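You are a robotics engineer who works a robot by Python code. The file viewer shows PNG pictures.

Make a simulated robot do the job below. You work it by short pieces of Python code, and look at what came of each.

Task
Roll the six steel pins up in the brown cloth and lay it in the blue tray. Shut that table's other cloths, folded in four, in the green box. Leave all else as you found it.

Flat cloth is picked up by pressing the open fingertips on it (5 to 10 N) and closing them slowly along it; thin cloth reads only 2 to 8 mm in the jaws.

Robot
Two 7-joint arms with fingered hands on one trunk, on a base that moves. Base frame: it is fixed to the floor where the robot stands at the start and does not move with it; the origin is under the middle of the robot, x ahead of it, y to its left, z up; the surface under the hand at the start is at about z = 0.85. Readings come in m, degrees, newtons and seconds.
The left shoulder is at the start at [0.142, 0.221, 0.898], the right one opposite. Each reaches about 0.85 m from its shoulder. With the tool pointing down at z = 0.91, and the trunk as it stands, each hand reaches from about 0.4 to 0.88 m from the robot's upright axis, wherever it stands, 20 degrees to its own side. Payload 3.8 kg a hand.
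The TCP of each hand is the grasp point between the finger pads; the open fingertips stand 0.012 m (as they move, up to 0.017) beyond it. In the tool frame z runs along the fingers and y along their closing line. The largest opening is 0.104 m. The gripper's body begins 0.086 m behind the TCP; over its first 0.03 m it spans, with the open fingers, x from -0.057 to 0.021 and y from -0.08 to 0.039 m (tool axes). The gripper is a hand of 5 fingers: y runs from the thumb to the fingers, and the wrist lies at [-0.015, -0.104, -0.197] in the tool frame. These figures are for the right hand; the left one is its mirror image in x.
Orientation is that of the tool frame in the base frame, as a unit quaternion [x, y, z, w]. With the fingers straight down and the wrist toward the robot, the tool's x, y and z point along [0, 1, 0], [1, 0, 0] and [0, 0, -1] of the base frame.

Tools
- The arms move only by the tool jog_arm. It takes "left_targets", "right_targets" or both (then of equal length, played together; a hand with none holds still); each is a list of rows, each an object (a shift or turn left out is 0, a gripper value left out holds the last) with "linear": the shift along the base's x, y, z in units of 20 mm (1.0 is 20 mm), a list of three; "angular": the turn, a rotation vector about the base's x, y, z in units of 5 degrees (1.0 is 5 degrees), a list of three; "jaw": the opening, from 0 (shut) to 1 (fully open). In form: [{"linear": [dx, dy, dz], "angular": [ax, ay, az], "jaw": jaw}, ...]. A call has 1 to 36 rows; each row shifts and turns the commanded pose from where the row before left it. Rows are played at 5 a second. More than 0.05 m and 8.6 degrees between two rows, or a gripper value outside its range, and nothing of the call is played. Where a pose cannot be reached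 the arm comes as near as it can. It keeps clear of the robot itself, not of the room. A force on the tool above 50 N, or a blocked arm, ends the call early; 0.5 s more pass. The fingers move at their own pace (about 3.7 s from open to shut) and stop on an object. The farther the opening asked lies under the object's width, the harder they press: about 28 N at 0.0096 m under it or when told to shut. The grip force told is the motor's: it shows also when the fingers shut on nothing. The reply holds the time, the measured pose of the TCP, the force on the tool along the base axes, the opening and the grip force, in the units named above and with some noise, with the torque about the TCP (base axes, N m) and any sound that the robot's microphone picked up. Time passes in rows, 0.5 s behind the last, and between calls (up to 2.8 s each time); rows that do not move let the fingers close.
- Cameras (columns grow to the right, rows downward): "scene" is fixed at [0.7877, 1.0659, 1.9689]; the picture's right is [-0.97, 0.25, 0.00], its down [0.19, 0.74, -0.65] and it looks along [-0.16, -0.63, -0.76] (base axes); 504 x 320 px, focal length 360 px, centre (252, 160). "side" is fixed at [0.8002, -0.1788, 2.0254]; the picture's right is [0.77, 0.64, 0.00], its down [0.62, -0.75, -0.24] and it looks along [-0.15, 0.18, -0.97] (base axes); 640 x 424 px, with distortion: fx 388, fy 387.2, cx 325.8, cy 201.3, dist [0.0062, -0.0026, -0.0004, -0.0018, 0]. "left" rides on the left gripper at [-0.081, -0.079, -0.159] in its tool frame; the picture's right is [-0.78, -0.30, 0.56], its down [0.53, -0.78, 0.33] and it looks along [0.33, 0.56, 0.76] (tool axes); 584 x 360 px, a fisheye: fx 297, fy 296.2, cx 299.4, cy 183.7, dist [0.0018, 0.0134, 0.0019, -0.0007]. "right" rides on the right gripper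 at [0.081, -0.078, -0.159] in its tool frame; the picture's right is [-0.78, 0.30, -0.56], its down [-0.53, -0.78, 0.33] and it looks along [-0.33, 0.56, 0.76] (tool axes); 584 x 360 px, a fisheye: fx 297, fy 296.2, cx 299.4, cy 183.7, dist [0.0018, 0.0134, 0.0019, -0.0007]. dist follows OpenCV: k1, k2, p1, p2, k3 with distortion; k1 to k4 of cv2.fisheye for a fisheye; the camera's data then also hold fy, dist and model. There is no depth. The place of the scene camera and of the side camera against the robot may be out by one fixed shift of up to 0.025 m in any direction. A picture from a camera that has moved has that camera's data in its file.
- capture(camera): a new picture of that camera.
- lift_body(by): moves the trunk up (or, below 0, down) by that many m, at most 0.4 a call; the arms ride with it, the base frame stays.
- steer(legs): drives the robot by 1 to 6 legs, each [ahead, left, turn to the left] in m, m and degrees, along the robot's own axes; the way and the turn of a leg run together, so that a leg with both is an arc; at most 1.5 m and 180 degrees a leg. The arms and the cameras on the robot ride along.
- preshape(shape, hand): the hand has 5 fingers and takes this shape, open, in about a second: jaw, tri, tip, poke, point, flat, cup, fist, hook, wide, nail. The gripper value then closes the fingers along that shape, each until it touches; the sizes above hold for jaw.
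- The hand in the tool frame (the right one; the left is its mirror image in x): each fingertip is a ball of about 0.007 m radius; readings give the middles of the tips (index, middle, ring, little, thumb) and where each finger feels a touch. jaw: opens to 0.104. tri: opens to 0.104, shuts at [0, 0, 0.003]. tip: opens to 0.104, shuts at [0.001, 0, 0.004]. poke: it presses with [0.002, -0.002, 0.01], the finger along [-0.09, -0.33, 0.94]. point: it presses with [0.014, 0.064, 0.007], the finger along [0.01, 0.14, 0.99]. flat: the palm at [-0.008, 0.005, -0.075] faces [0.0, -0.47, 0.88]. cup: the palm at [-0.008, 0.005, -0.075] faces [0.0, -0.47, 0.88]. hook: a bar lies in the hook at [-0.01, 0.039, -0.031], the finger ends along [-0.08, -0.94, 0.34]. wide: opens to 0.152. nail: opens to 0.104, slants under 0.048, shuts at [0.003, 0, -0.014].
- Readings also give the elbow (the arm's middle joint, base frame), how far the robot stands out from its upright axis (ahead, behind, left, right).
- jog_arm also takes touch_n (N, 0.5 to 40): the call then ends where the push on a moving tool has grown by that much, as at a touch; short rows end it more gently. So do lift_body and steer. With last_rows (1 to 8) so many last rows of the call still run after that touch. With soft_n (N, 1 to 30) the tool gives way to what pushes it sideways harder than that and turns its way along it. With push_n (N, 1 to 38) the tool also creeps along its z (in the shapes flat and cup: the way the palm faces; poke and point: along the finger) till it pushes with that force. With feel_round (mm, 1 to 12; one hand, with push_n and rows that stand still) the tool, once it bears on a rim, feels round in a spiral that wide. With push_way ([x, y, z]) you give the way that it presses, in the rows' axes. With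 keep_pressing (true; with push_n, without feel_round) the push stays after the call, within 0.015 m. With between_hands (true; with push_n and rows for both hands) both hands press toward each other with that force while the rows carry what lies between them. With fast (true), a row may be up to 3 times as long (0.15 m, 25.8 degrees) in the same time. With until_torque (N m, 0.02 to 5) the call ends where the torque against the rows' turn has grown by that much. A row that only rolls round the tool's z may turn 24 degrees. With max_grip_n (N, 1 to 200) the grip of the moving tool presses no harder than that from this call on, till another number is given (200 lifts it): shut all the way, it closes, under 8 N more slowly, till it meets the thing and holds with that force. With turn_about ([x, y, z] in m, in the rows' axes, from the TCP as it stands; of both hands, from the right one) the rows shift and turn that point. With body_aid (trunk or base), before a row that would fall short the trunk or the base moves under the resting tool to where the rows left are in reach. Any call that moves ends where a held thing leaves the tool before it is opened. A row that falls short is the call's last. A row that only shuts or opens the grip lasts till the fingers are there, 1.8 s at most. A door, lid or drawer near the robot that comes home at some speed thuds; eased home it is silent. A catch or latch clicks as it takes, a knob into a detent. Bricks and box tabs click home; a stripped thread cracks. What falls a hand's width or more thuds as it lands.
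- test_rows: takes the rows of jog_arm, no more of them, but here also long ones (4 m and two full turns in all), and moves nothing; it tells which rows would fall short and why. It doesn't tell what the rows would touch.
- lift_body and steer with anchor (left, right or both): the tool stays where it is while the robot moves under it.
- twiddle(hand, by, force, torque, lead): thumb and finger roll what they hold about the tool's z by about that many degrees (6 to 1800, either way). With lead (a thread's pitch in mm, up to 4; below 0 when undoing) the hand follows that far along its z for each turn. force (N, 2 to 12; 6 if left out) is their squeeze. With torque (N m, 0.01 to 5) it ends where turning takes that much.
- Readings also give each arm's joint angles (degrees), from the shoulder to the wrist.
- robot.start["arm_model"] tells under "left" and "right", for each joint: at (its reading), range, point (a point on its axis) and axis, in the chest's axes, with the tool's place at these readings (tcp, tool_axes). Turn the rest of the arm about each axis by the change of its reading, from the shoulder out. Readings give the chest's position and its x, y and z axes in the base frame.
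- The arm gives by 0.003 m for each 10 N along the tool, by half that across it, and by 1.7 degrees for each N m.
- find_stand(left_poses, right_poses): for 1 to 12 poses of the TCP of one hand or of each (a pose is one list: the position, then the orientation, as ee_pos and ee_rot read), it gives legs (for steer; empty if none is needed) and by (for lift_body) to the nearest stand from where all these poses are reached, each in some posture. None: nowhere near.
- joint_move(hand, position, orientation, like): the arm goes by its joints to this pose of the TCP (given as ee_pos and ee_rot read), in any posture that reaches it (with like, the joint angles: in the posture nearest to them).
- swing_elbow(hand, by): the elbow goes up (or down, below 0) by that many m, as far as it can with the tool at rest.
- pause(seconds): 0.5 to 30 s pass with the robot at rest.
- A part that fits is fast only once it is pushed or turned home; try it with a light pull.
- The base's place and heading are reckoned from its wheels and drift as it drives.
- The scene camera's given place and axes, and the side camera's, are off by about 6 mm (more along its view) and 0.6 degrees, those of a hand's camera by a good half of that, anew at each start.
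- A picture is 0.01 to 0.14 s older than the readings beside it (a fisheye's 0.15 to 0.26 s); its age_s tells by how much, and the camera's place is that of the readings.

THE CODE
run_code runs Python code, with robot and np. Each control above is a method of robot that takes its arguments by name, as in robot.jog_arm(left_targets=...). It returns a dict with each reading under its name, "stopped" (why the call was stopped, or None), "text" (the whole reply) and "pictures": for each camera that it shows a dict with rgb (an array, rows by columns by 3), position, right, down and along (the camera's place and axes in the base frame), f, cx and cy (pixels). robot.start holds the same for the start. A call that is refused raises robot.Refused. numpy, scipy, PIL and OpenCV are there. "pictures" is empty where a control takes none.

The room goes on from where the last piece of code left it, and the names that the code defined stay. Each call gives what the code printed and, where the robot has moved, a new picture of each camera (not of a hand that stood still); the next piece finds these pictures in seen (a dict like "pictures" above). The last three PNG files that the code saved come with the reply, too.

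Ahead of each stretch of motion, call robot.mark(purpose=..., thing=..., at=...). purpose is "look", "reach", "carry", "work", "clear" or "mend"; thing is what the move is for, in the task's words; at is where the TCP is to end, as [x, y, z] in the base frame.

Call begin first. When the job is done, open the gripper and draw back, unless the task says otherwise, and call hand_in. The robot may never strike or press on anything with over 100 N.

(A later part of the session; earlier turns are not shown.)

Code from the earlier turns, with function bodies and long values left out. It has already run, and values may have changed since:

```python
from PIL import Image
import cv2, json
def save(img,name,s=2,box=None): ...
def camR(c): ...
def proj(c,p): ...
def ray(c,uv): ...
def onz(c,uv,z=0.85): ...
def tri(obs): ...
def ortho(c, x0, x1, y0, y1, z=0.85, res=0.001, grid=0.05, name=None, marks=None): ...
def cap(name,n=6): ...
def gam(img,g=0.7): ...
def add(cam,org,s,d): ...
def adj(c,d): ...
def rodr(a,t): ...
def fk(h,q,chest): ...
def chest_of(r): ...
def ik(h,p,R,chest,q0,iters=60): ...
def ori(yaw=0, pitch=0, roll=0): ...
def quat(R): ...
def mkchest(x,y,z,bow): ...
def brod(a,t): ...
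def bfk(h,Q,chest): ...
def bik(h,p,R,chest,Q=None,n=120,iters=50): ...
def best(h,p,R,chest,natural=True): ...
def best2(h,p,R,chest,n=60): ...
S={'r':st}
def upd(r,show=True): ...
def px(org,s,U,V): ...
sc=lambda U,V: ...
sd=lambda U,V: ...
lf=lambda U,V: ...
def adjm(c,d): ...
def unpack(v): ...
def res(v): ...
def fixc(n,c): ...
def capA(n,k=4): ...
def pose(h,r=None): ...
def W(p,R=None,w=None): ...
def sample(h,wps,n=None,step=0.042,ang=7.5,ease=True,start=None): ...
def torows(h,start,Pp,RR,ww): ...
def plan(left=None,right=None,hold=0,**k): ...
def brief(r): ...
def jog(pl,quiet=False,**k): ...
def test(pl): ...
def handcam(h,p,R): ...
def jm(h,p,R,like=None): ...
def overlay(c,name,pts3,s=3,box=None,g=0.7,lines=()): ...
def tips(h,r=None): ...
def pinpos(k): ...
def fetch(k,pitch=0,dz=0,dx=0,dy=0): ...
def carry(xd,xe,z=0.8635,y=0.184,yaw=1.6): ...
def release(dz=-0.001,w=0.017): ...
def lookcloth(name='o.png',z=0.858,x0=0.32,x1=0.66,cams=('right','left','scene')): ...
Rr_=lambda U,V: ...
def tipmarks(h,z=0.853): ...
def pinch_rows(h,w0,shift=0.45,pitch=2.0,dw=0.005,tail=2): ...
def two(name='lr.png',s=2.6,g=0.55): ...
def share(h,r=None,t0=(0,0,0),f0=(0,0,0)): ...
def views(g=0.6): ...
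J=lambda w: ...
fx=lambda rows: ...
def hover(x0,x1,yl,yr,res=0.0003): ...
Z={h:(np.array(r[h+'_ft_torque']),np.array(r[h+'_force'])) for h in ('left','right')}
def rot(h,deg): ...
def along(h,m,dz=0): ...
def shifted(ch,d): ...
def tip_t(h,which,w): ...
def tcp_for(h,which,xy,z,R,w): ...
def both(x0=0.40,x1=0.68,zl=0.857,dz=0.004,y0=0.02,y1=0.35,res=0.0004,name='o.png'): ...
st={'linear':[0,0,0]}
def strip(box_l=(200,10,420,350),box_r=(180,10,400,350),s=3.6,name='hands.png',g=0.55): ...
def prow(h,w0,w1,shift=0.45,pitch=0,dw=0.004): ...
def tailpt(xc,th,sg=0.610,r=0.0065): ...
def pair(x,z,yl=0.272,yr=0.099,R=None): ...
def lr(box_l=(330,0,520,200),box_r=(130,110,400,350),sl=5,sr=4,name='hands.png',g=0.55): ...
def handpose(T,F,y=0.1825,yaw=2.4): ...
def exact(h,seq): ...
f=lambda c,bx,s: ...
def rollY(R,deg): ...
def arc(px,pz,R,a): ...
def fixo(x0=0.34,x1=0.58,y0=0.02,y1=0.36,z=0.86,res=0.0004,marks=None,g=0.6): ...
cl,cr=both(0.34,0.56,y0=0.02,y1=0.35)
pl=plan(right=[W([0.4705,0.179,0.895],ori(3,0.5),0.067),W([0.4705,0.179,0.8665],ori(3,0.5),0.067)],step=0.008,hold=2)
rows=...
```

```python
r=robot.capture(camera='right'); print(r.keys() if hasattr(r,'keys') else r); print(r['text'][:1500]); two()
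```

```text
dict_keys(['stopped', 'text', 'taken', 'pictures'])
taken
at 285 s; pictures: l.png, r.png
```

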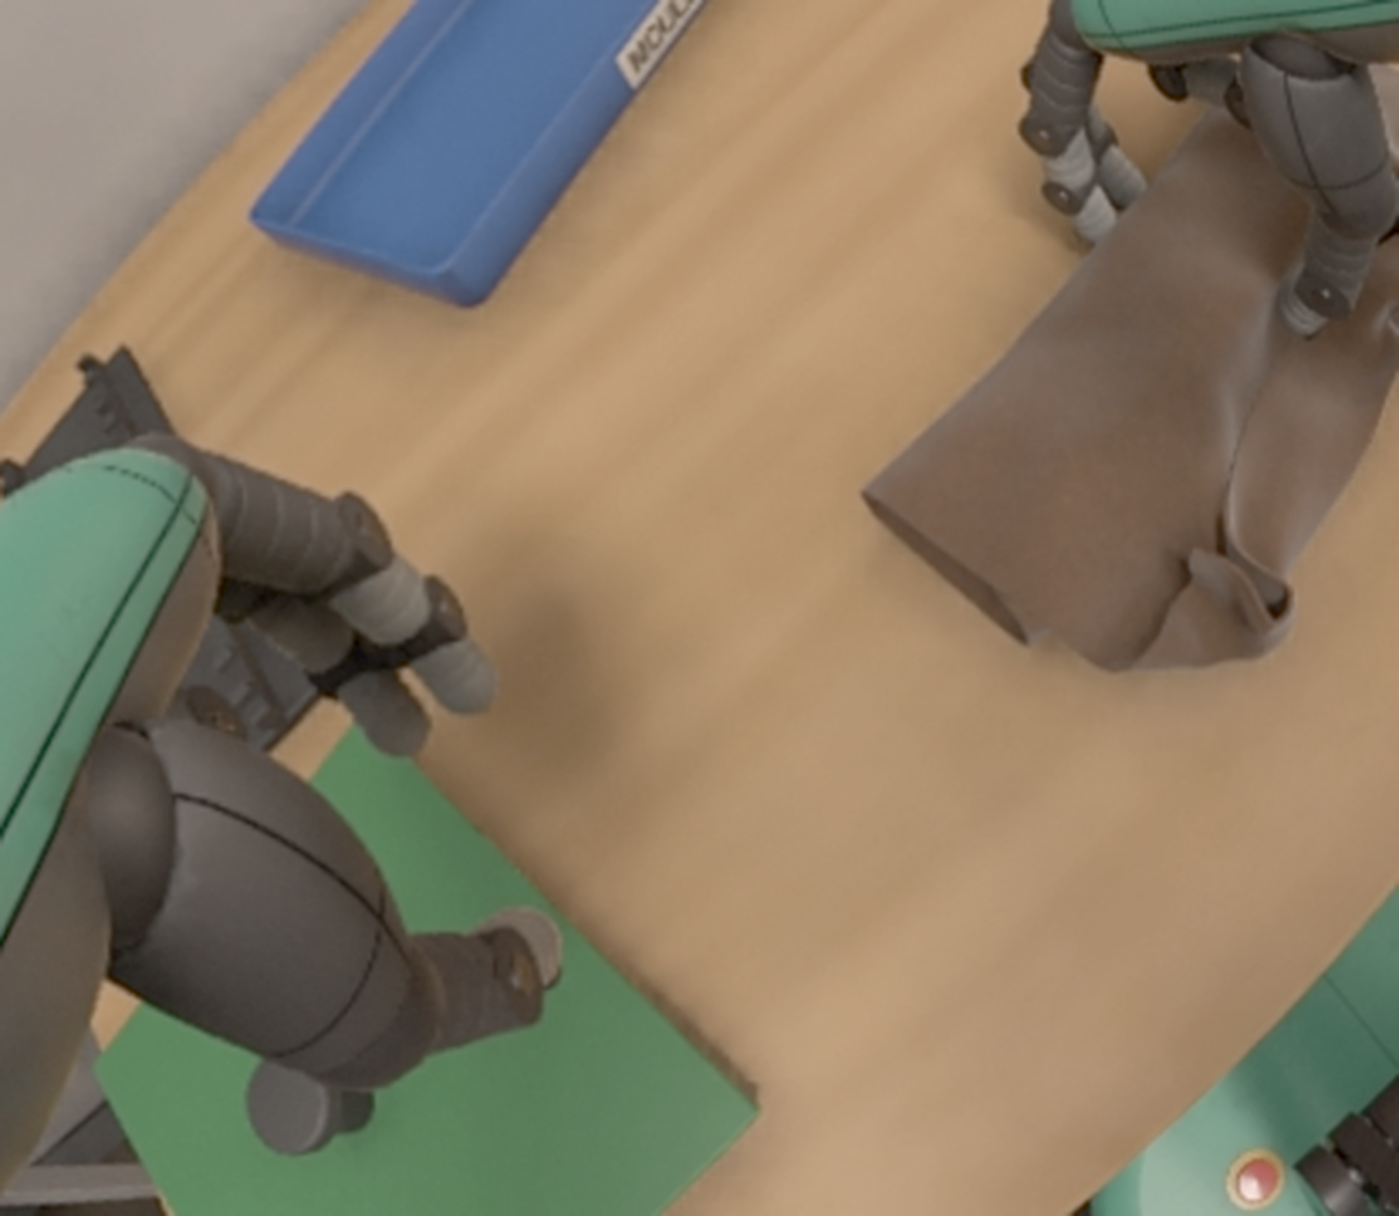

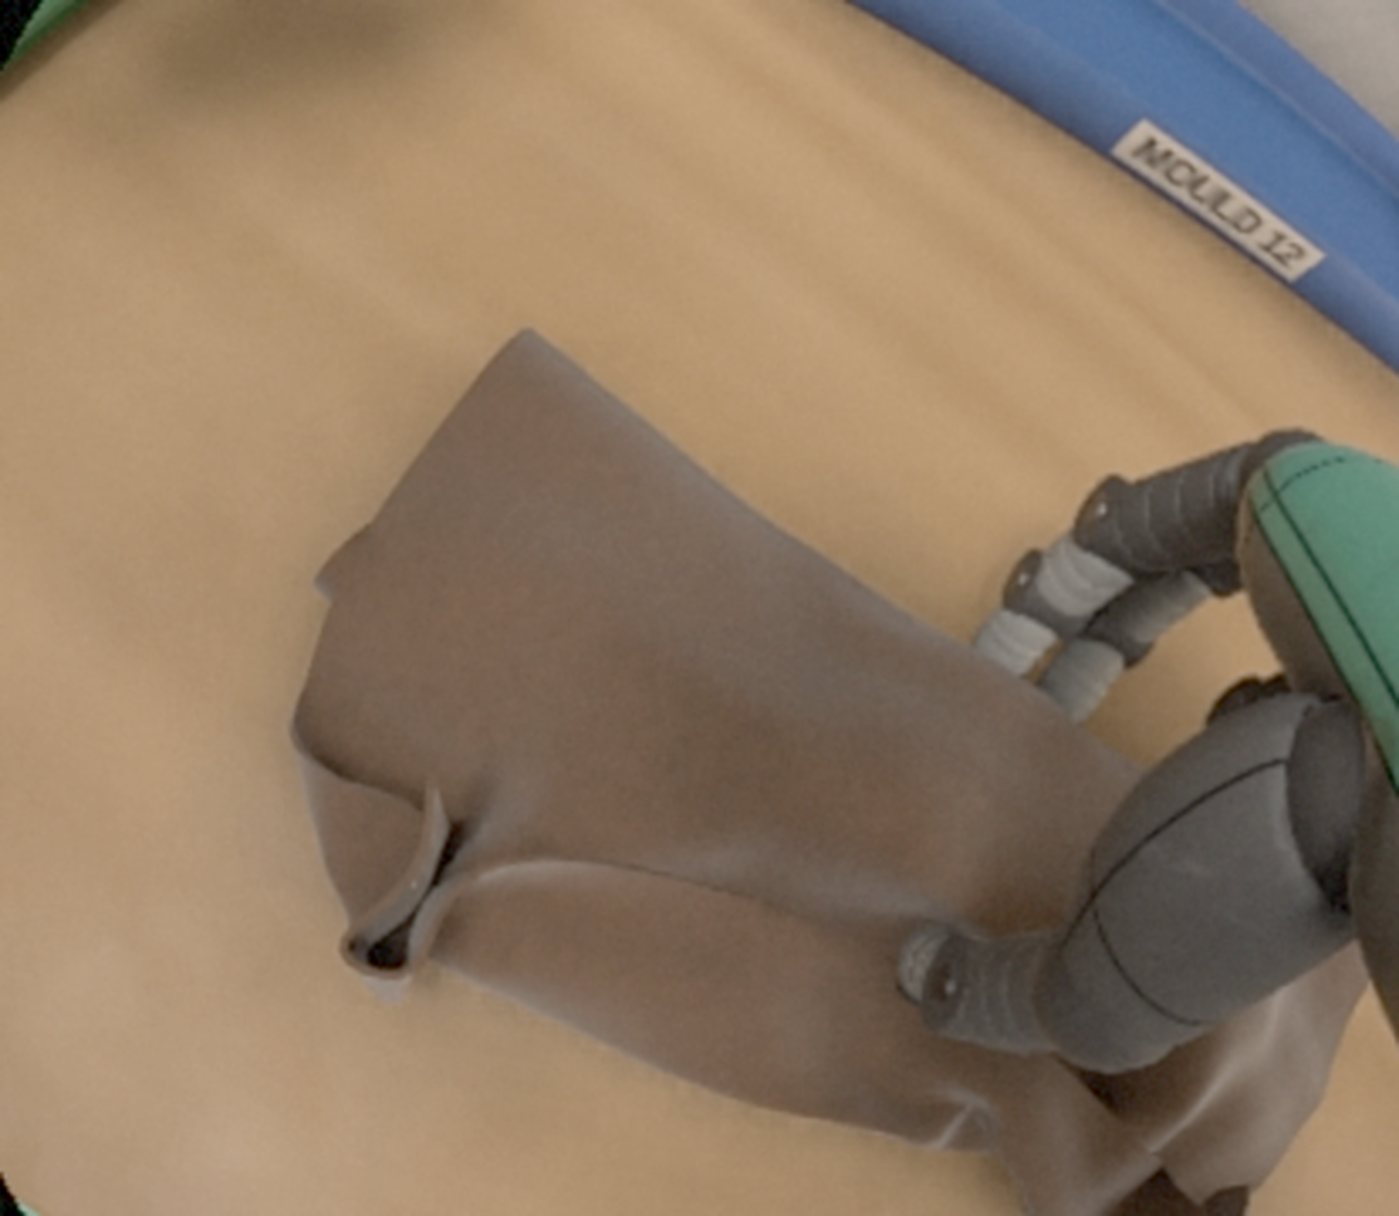

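```python
robot.mark(purpose='mend',thing='grip on the rolled brown cloth',at=[0.469,0.179,0.862])
rows=[{'linear':[0,0,0.03],'jaw':J(0.057)},{'linear':[0,0,0],'jaw':J(0.064)},{'linear':[-0.03,0,-0.03],'jaw':J(0.071)},{'linear':[0,0,-0.08]}]
jog(dict(right_targets=rows))
jog(dict(right_targets=[st]*4),push_n=8); share('right',t0=Z['right'][0],f0=Z['right'][1]); print(tips('right')); two()
```

```text
t=288.7 stopped=None
 left pos [0.4494 0.4205 0.9599] F [0.1, -0.1, 0.7] w 0.0391 g 0.1 q [ -1  52  -5 134  40 -76  25] el [0.09 0.63 1.06]
 right pos [0.4705 0.1803 0.8699] F [2.7, 0.5, 13.0] w 0.0738 g 0.1 q [ 27  19 -54 111   1 -86  54] el [ 0.2  -0.11  0.99]
  | right joints allow a turn about the tool's z of: [60.0, -230.0]
t=289.8 stopped=None
 left pos [0.4495 0.4204 0.9601] F [0.5, 0.2, 0.6] w 0.0391 g 0.0 q [ -1  52  -5 134  40 -76  25] el [0.09 0.63 1.06]
 right pos [0.4691 0.1791 0.8685] F [0.6, 0.6, 8.5] w 0.0676 g 0.1 q [ 26  20 -55 111   0 -86  54] el [ 0.2  -0.12  0.99]
  | left_mean force: [0.16, 0.04, 0.8]
  | right_mean force: [0.69, 0.11, 7.88]
  | right joints allow a turn about the tool's z of: [60.0, -230.0]
right F [ 0.1 -0.4  7.8] centre of push x 0.0071 y -0.0438 thumb share 1.03 tips z [ 0.0039  0.0042 -0.055   0.0033] y [ 0.0422  0.0422 -0.0413]
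[[0.5108 0.1895 0.8649]
 [0.5117 0.1732 0.8646]
 [0.463  0.1541 0.9235]
 [0.4629 0.1427 0.9308]
 [0.4278 0.1777 0.8649]]
at 290 s; pictures: scene, right, side, l.png, r.png
```

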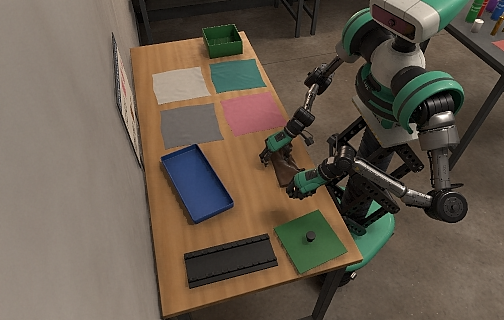

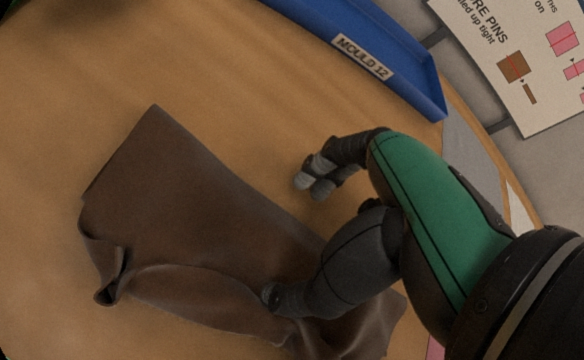

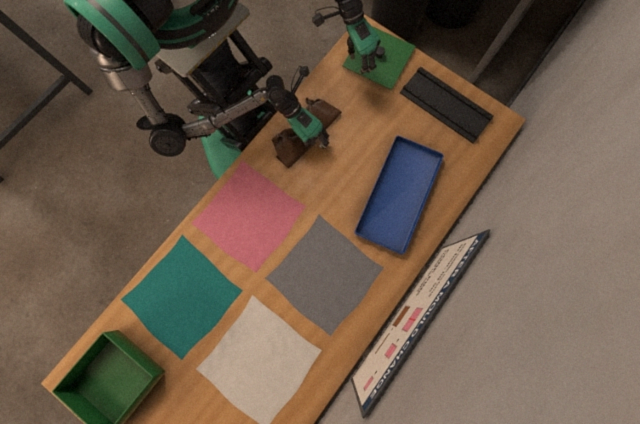

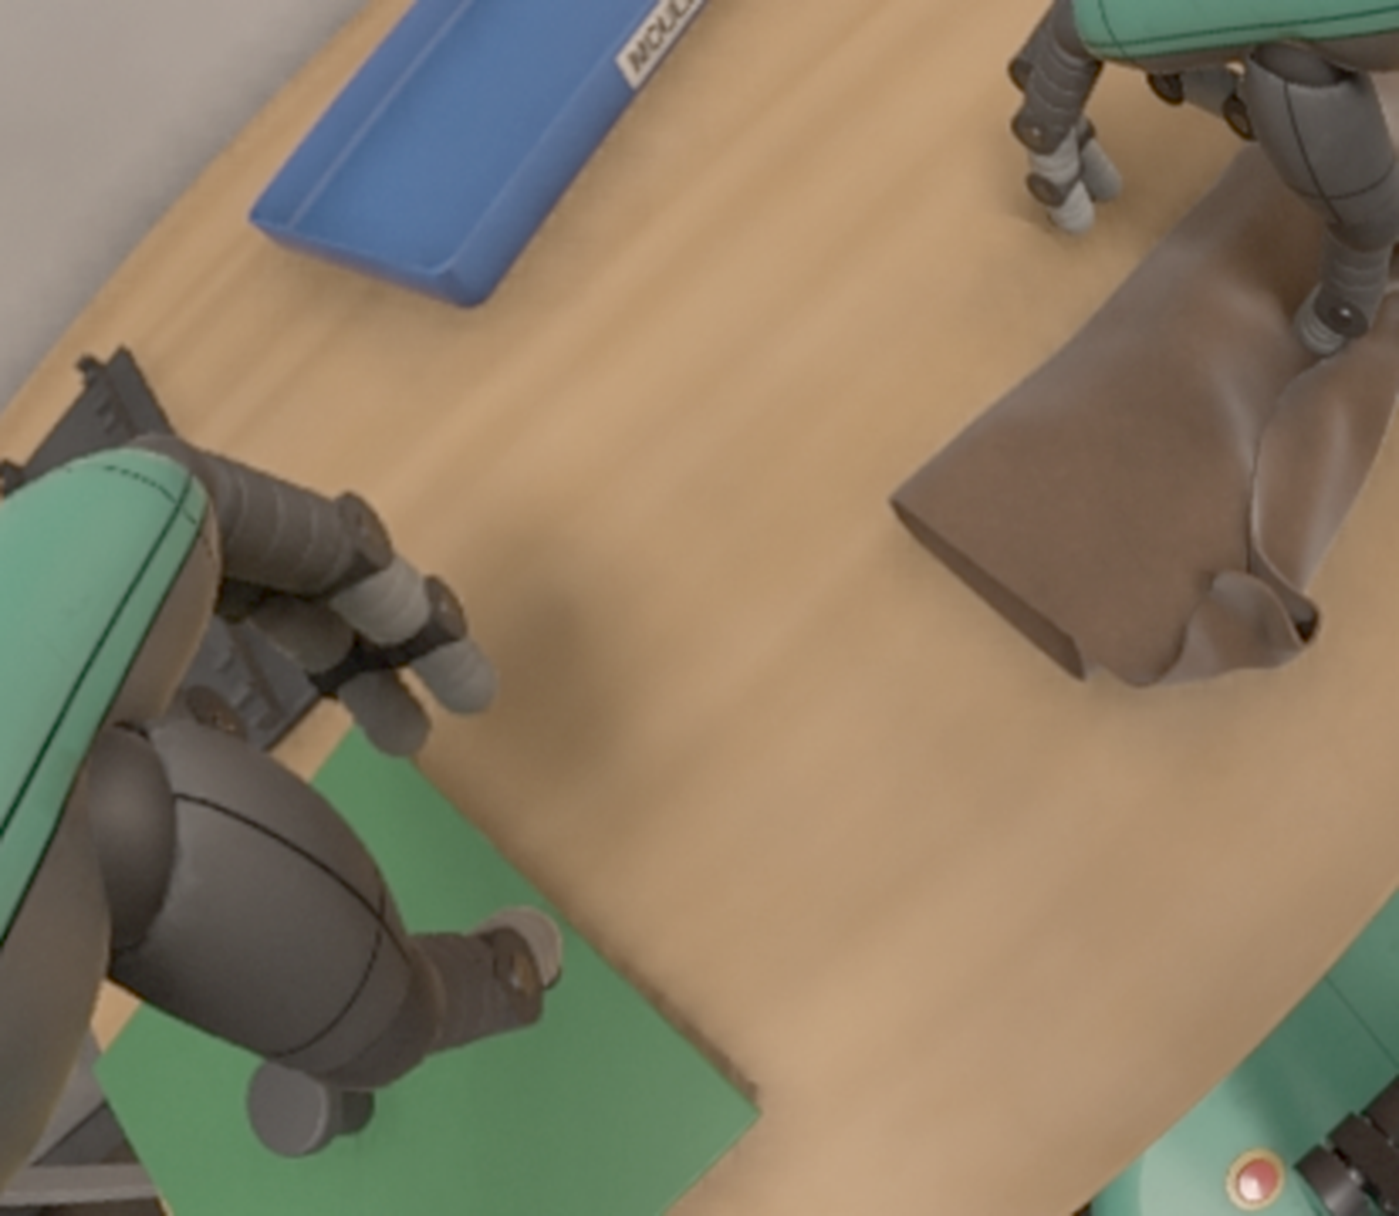

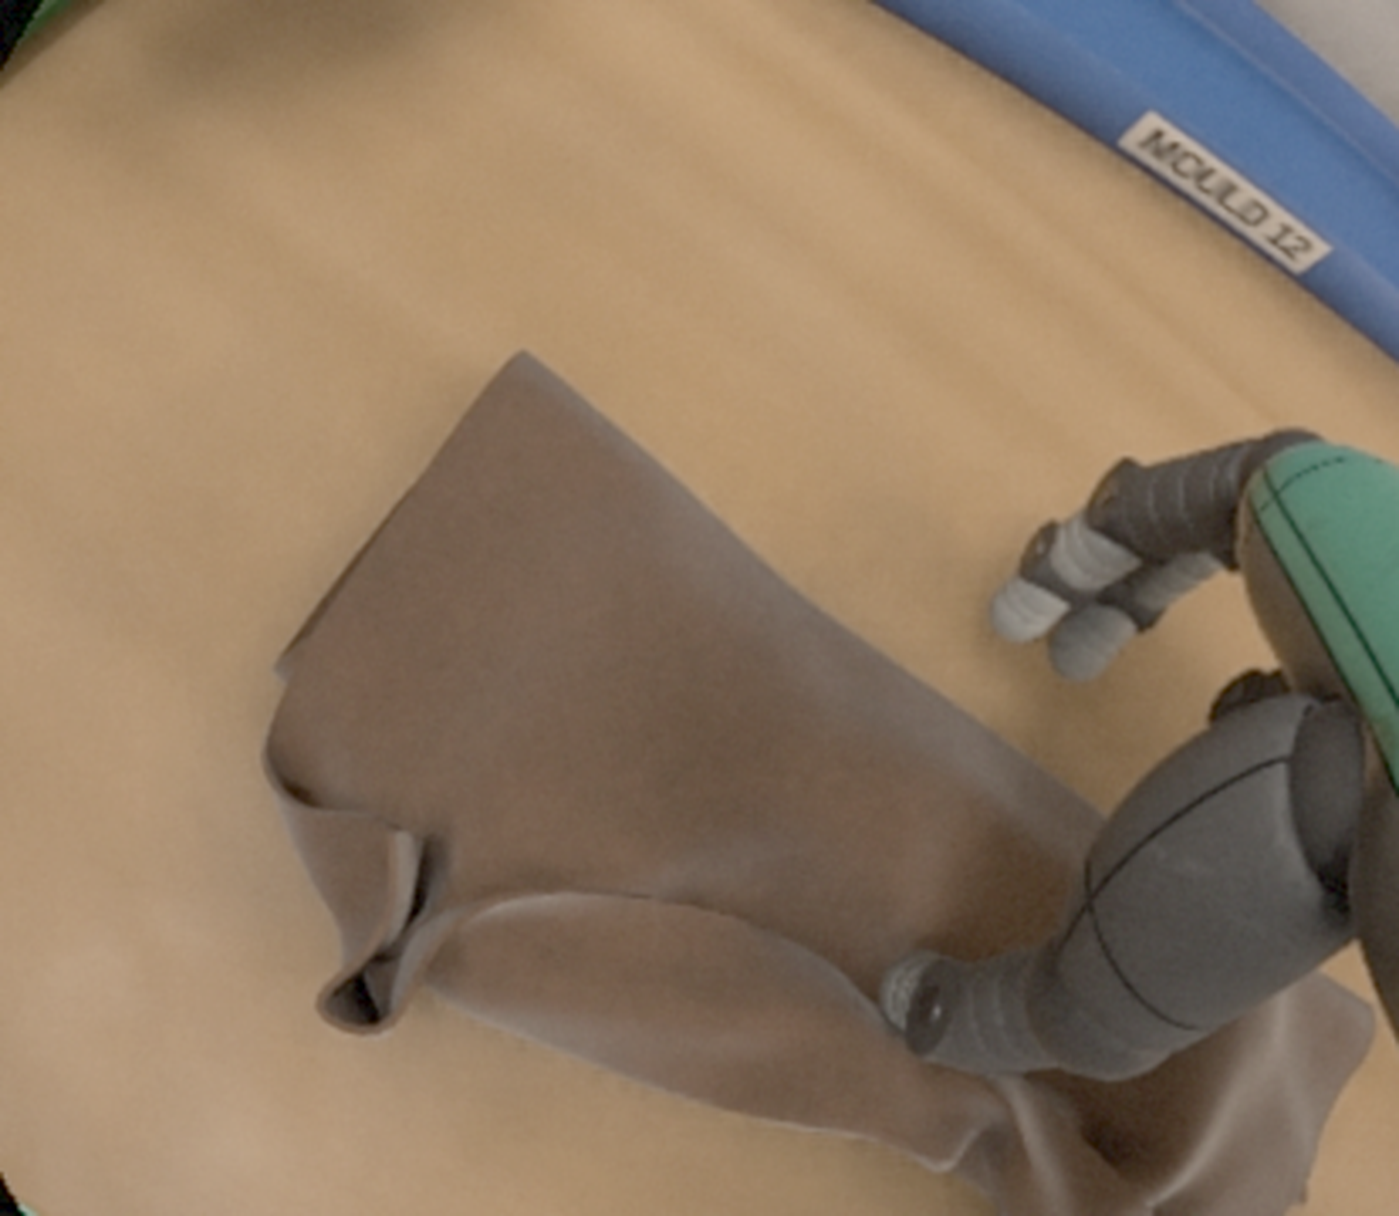

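```python
cl,cr=both(0.34,0.56,y0=0.02,y1=0.35); fixo(0.34,0.56)
tp=tips('right')
for c,n in ((cl,'left'),(cr,'right')): print(n,proj(c,tp[[0,1,4]]).round(1))
im=gam(cl['rgb'],0.55).copy(); s=10; box=(455,10,584,140)
I=np.array(Image.fromarray(im).crop(box).resize(((box[2]-box[0])*s,(box[3]-box[1])*s),Image.BICUBIC))
for u,v in proj(cl,tp[[0,1,4]]): cv2.drawMarker(I,(int((u+0.5-box[0])*s),int((v+0.5-box[1])*s)),(255,0,0),cv2.MARKER_CROSS,16,1)
Image.fromarray(I).save('l.png')
```

```text
left [[481.4  59.7]
 [489.3  50.6]
 [553.   93.6]]
right [[301.3 180.5]
 [318.1 192.4]
 [270.1 293.9]]
at 290 s; pictures: o.png, fo.png, l.png
```

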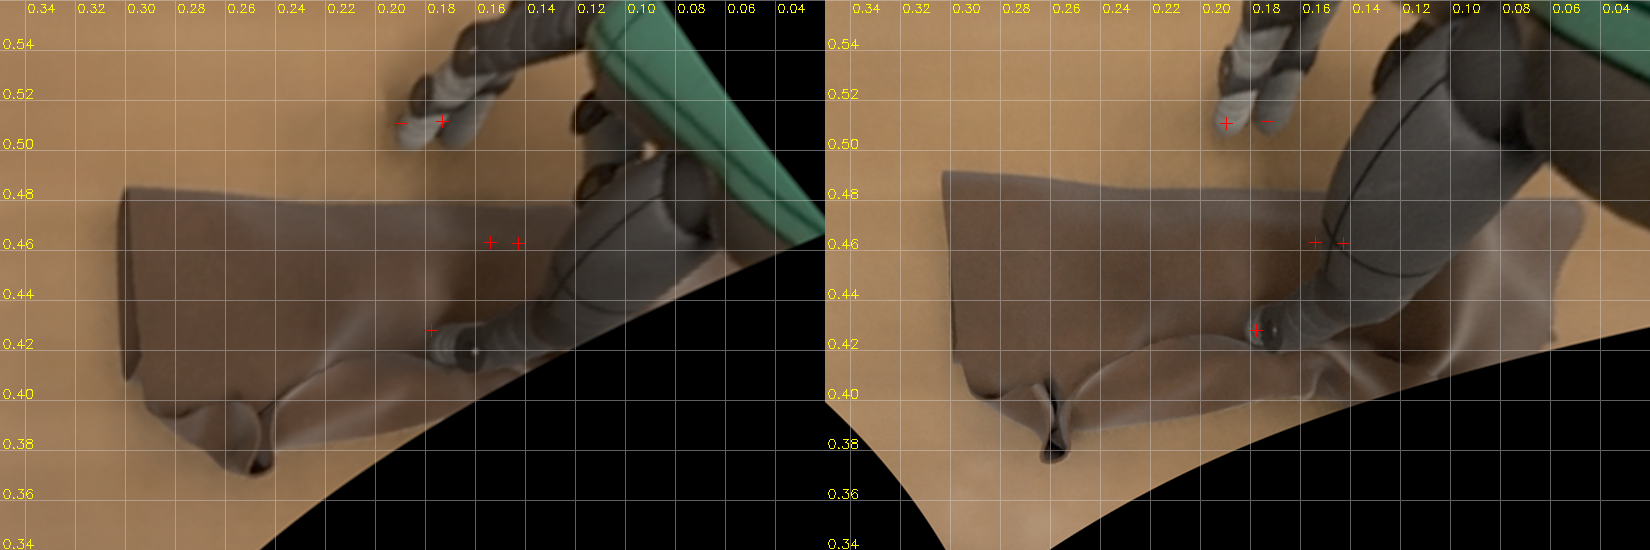

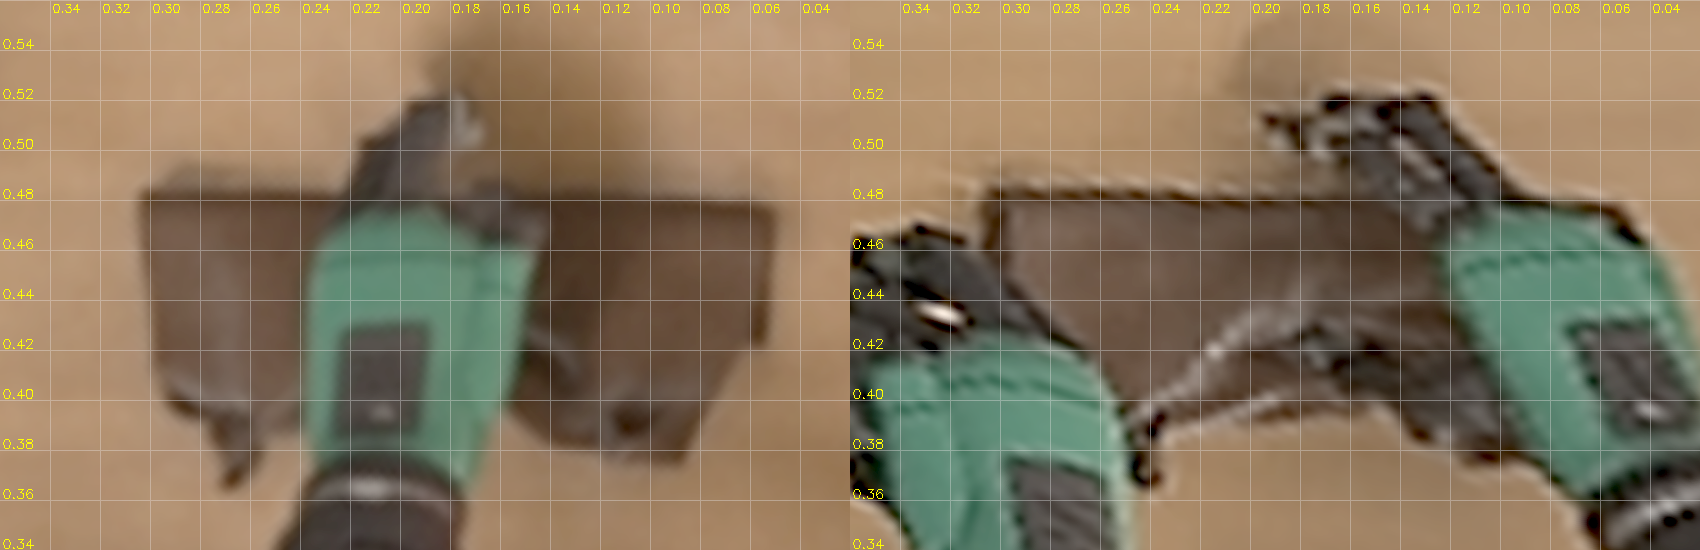

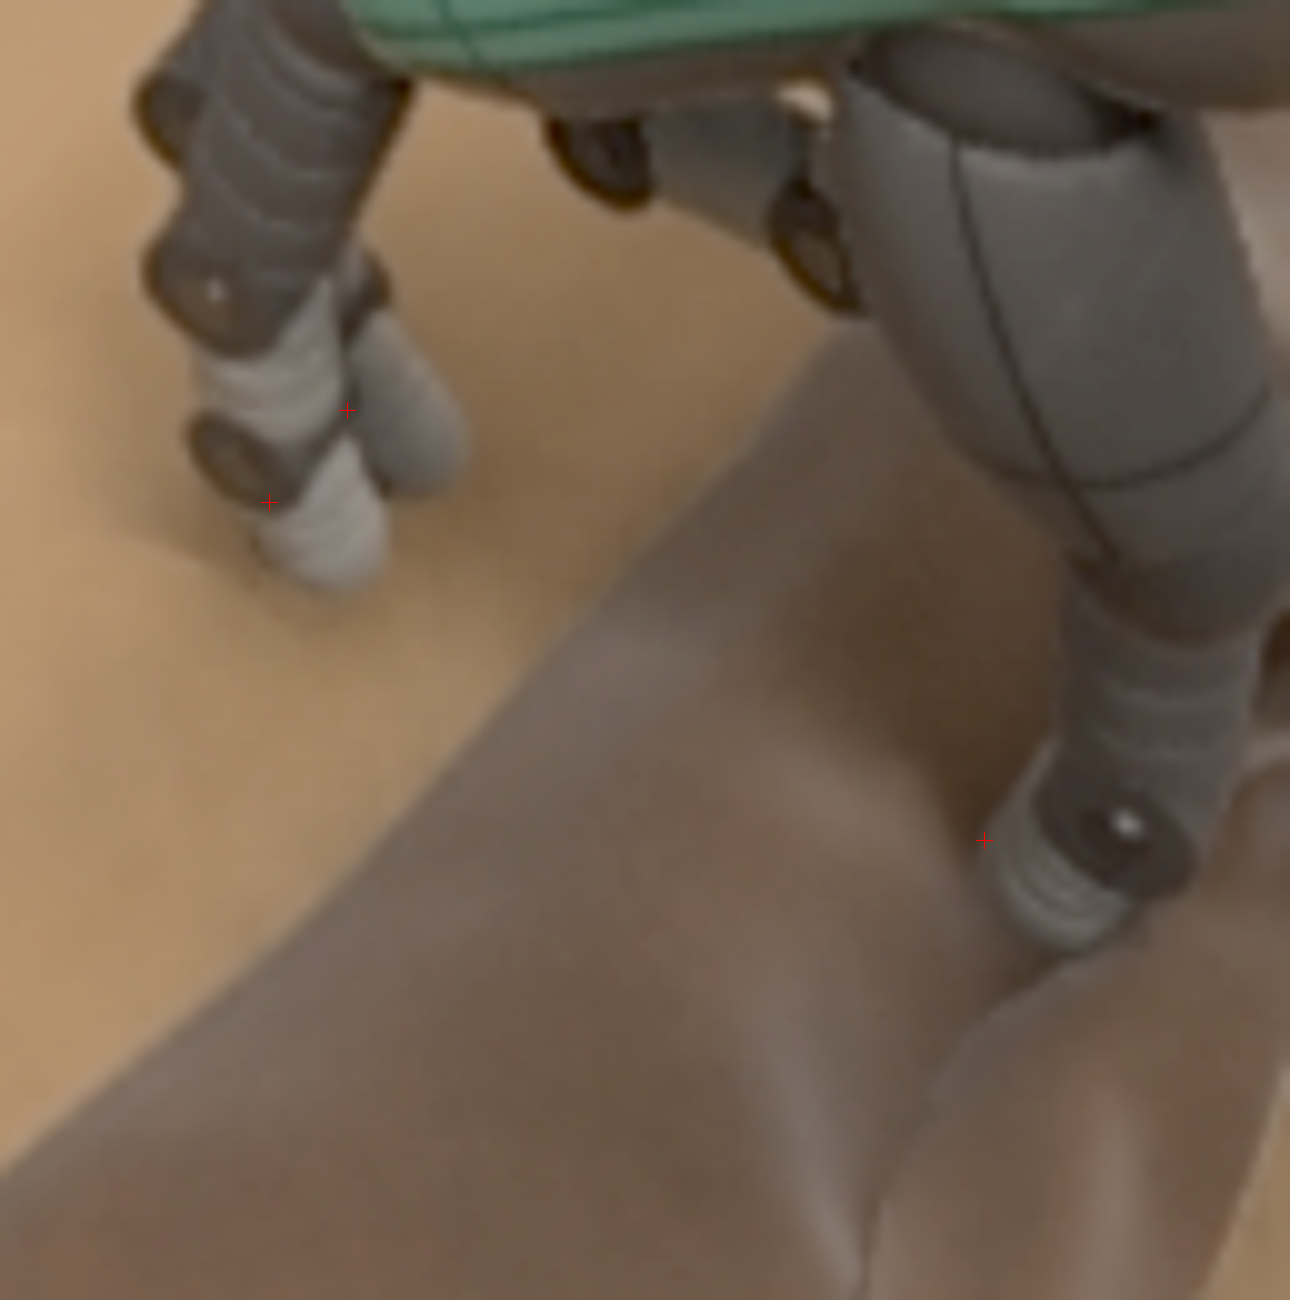

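```python
rows=[{'linear':[0,0,0.27]},{'linear':[0,0,0.0]}]
ws=np.linspace(0.071,0.104,8)[1:]
for i,w in enumerate(ws): rows.append({'linear':[-0.031/7/0.02,0,(-0.04 if 2<=i<=4 else 0)],'jaw':min(1,J(w))})
jog(dict(right_targets=rows),touch_n=4); print(tips('right')); two()
```

```text
t=291.4 stopped=stopped in row 5 (right hand): the force on the tool changed by as much as was asked; the commanded pose now lies on the row's line, as far along as the tool got
 left pos [0.4502 0.4203 0.9598] F [0.0, 0.3, 0.5] w 0.0391 g 0.0 q [ -1  52  -5 134  40 -76  25] el [0.09 0.63 1.06]
 right pos [0.4681 0.1789 0.8737] F [4.1, 1.3, 6.1] w 0.0866 g 0.0 q [ 26  19 -54 112   0 -87  54] el [ 0.2  -0.11  0.99]
  | right joints allow a turn about the tool's z of: [60.0, -230.0]
  | stopped in row 5 (right hand): the force on the tool changed by as much as was asked; the commanded pose now lies on the row's line, as far along as the tool got
[[0.5162 0.1891 0.8704]
 [0.5175 0.1739 0.871 ]
 [0.462  0.154  0.9287]
 [0.4618 0.1426 0.9361]
 [0.4155 0.1757 0.8705]]
at 292 s; pictures: scene, right, side, l.png, r.png
```

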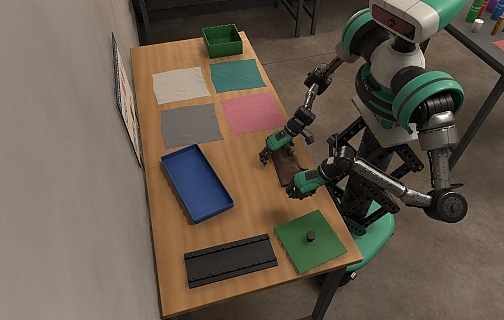

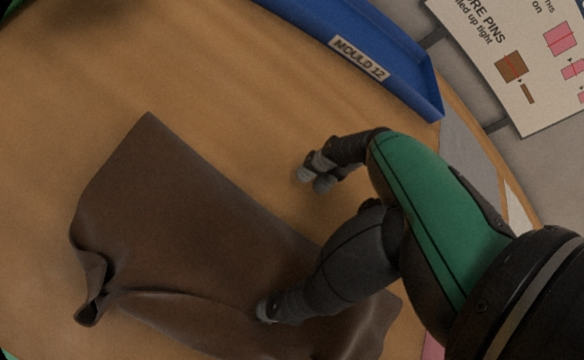

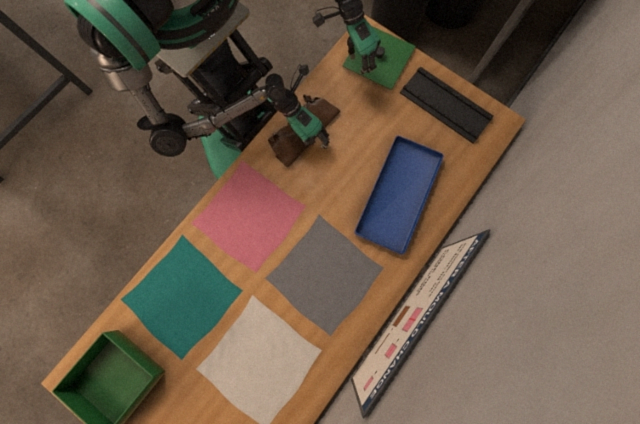

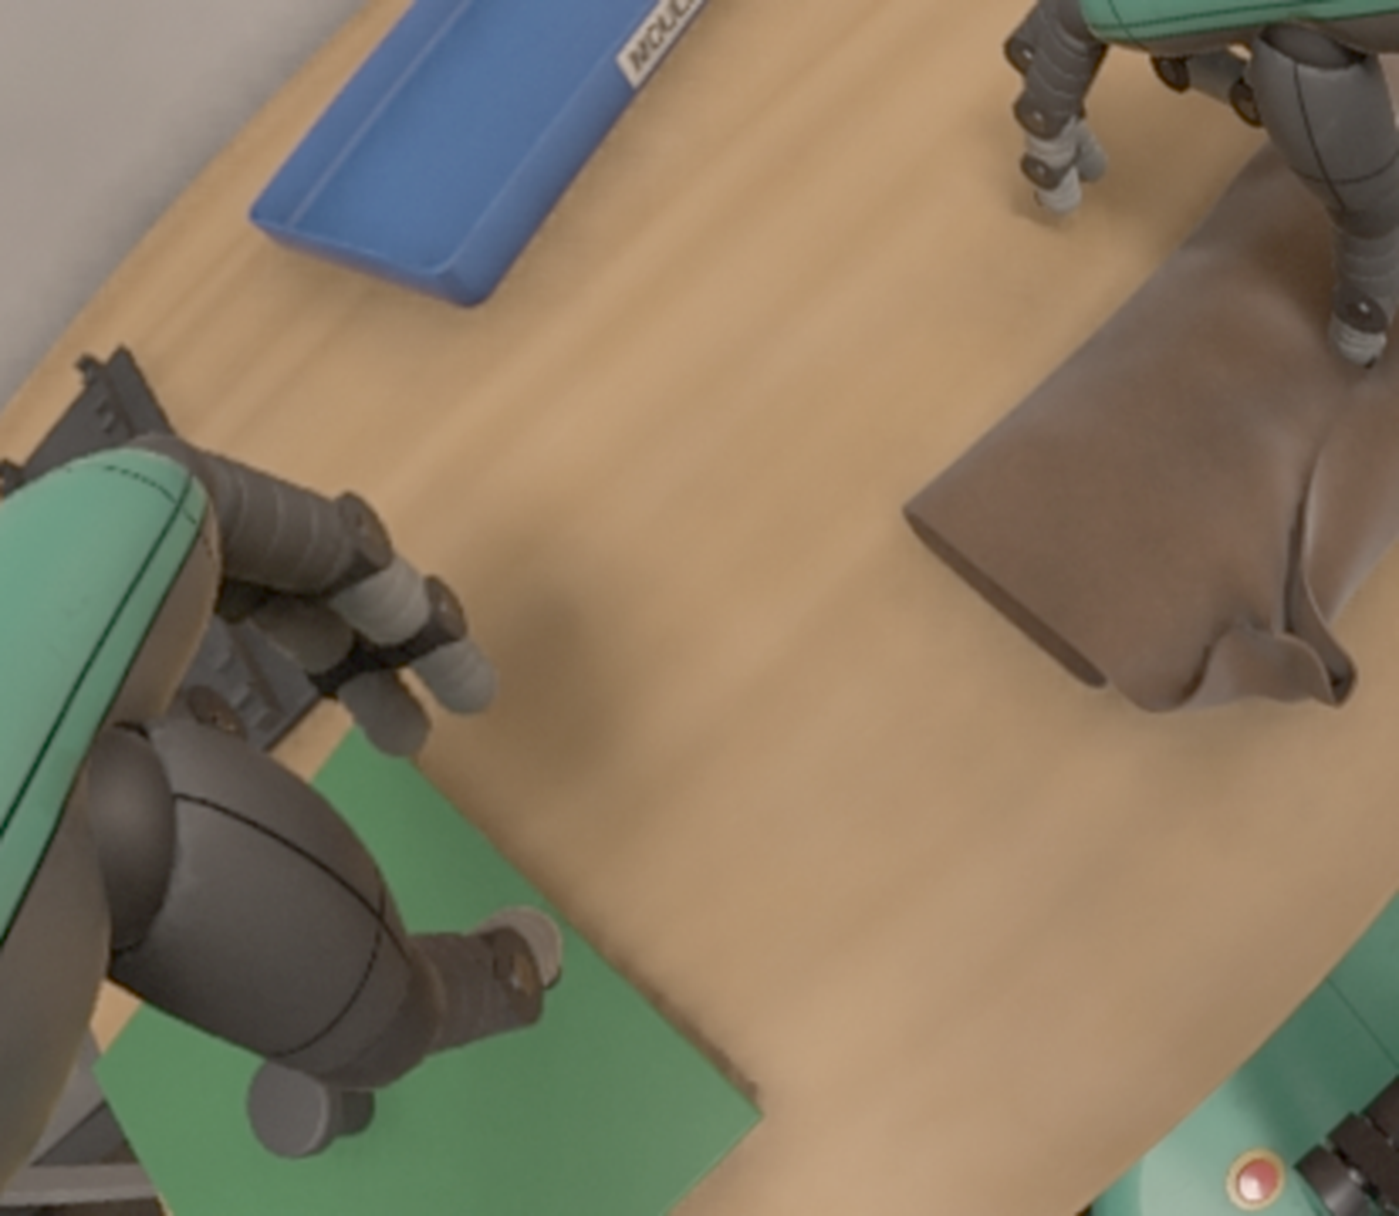

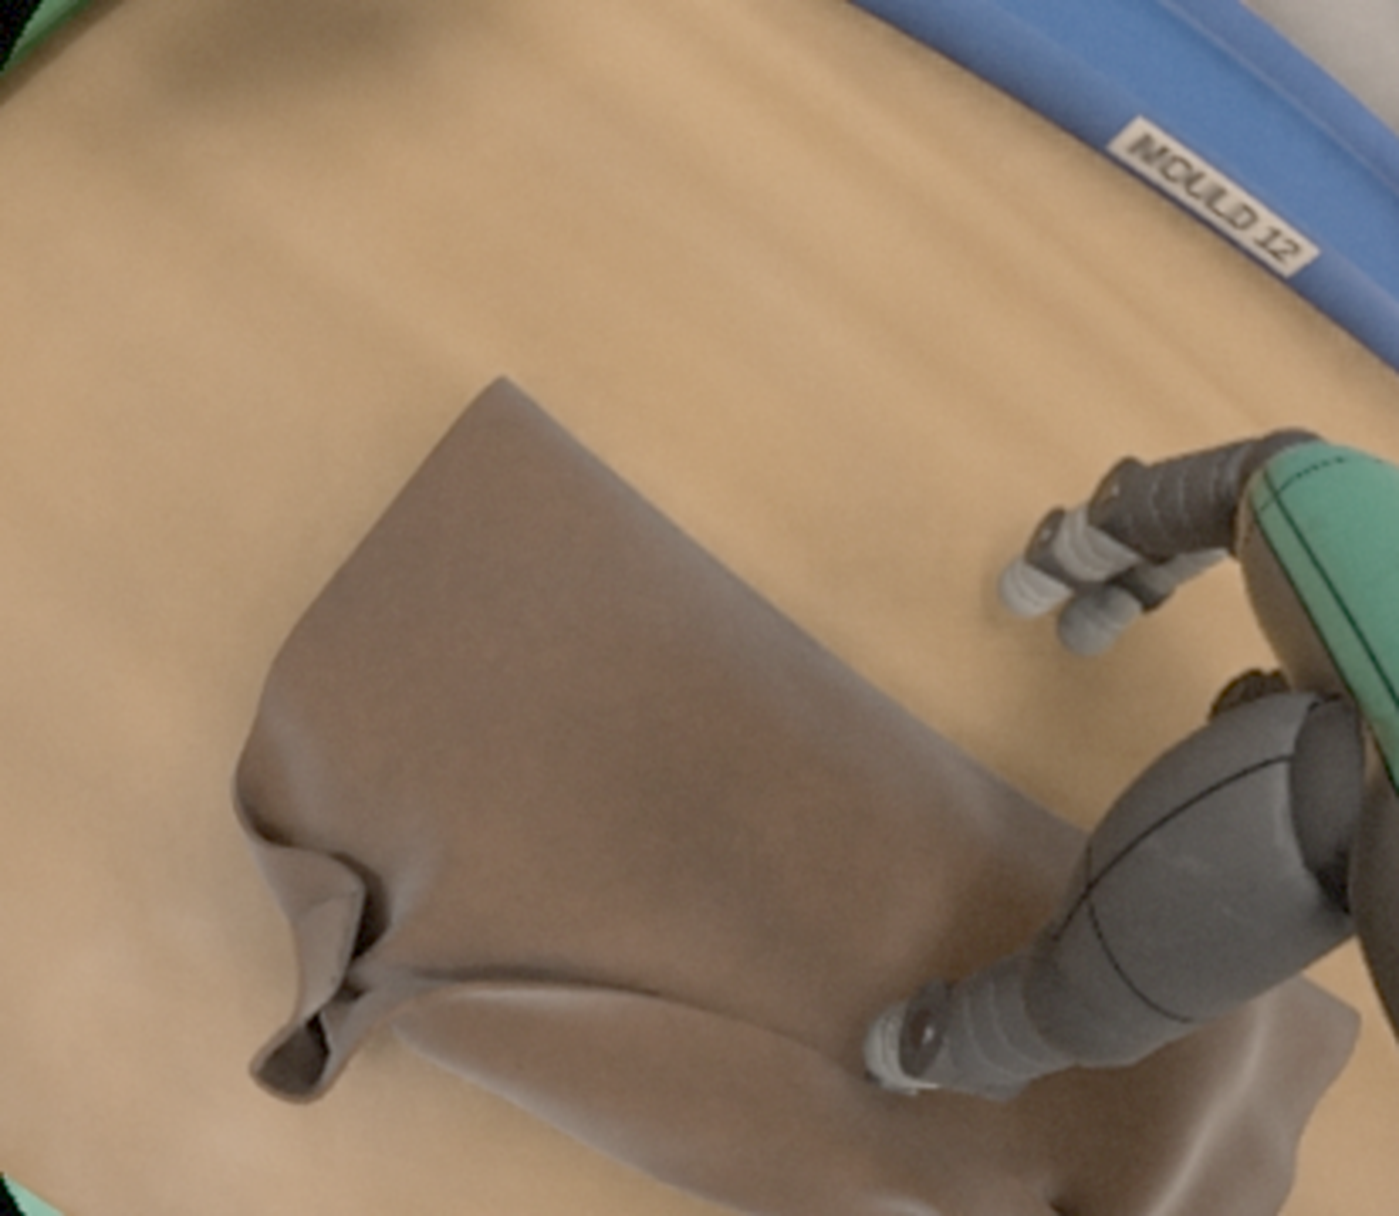

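```python
robot.mark(purpose='mend',thing='pins spread in the brown cloth',at=[0.440,0.178,0.863])
pl=plan(right=[W([0.467,0.179,0.886]),W([0.452,0.178,0.890],ori(1,0.5)),W([0.440,0.178,0.884],ori(0,0.5),0.090)],step=0.008)
jog(pl); print(tips('right')); both(0.33,0.55); two()
```

```text
t=293.3 stopped=None
 left pos [0.4498 0.4202 0.9601] F [0.1, 0.4, 0.8] w 0.0391 g 0.1 q [ -1  52  -5 134  40 -76  25] el [0.09 0.63 1.06]
 right pos [0.4379 0.1779 0.8815] F [0.4, 0.4, 0.2] w 0.0891 g 0.1 q [ 23  20 -56 118  -4 -92  58] el [ 0.18 -0.12  0.99]
  | right joints allow a turn about the tool's z of: [50.0, -240.0]
[[0.4905 0.1874 0.8772]
 [0.4902 0.1693 0.8781]
 [0.4301 0.1532 0.9364]
 [0.4293 0.1418 0.9437]
 [0.3853 0.1782 0.8772]]
at 293 s; pictures: scene, right, side, o.png, l.png, r.png
```

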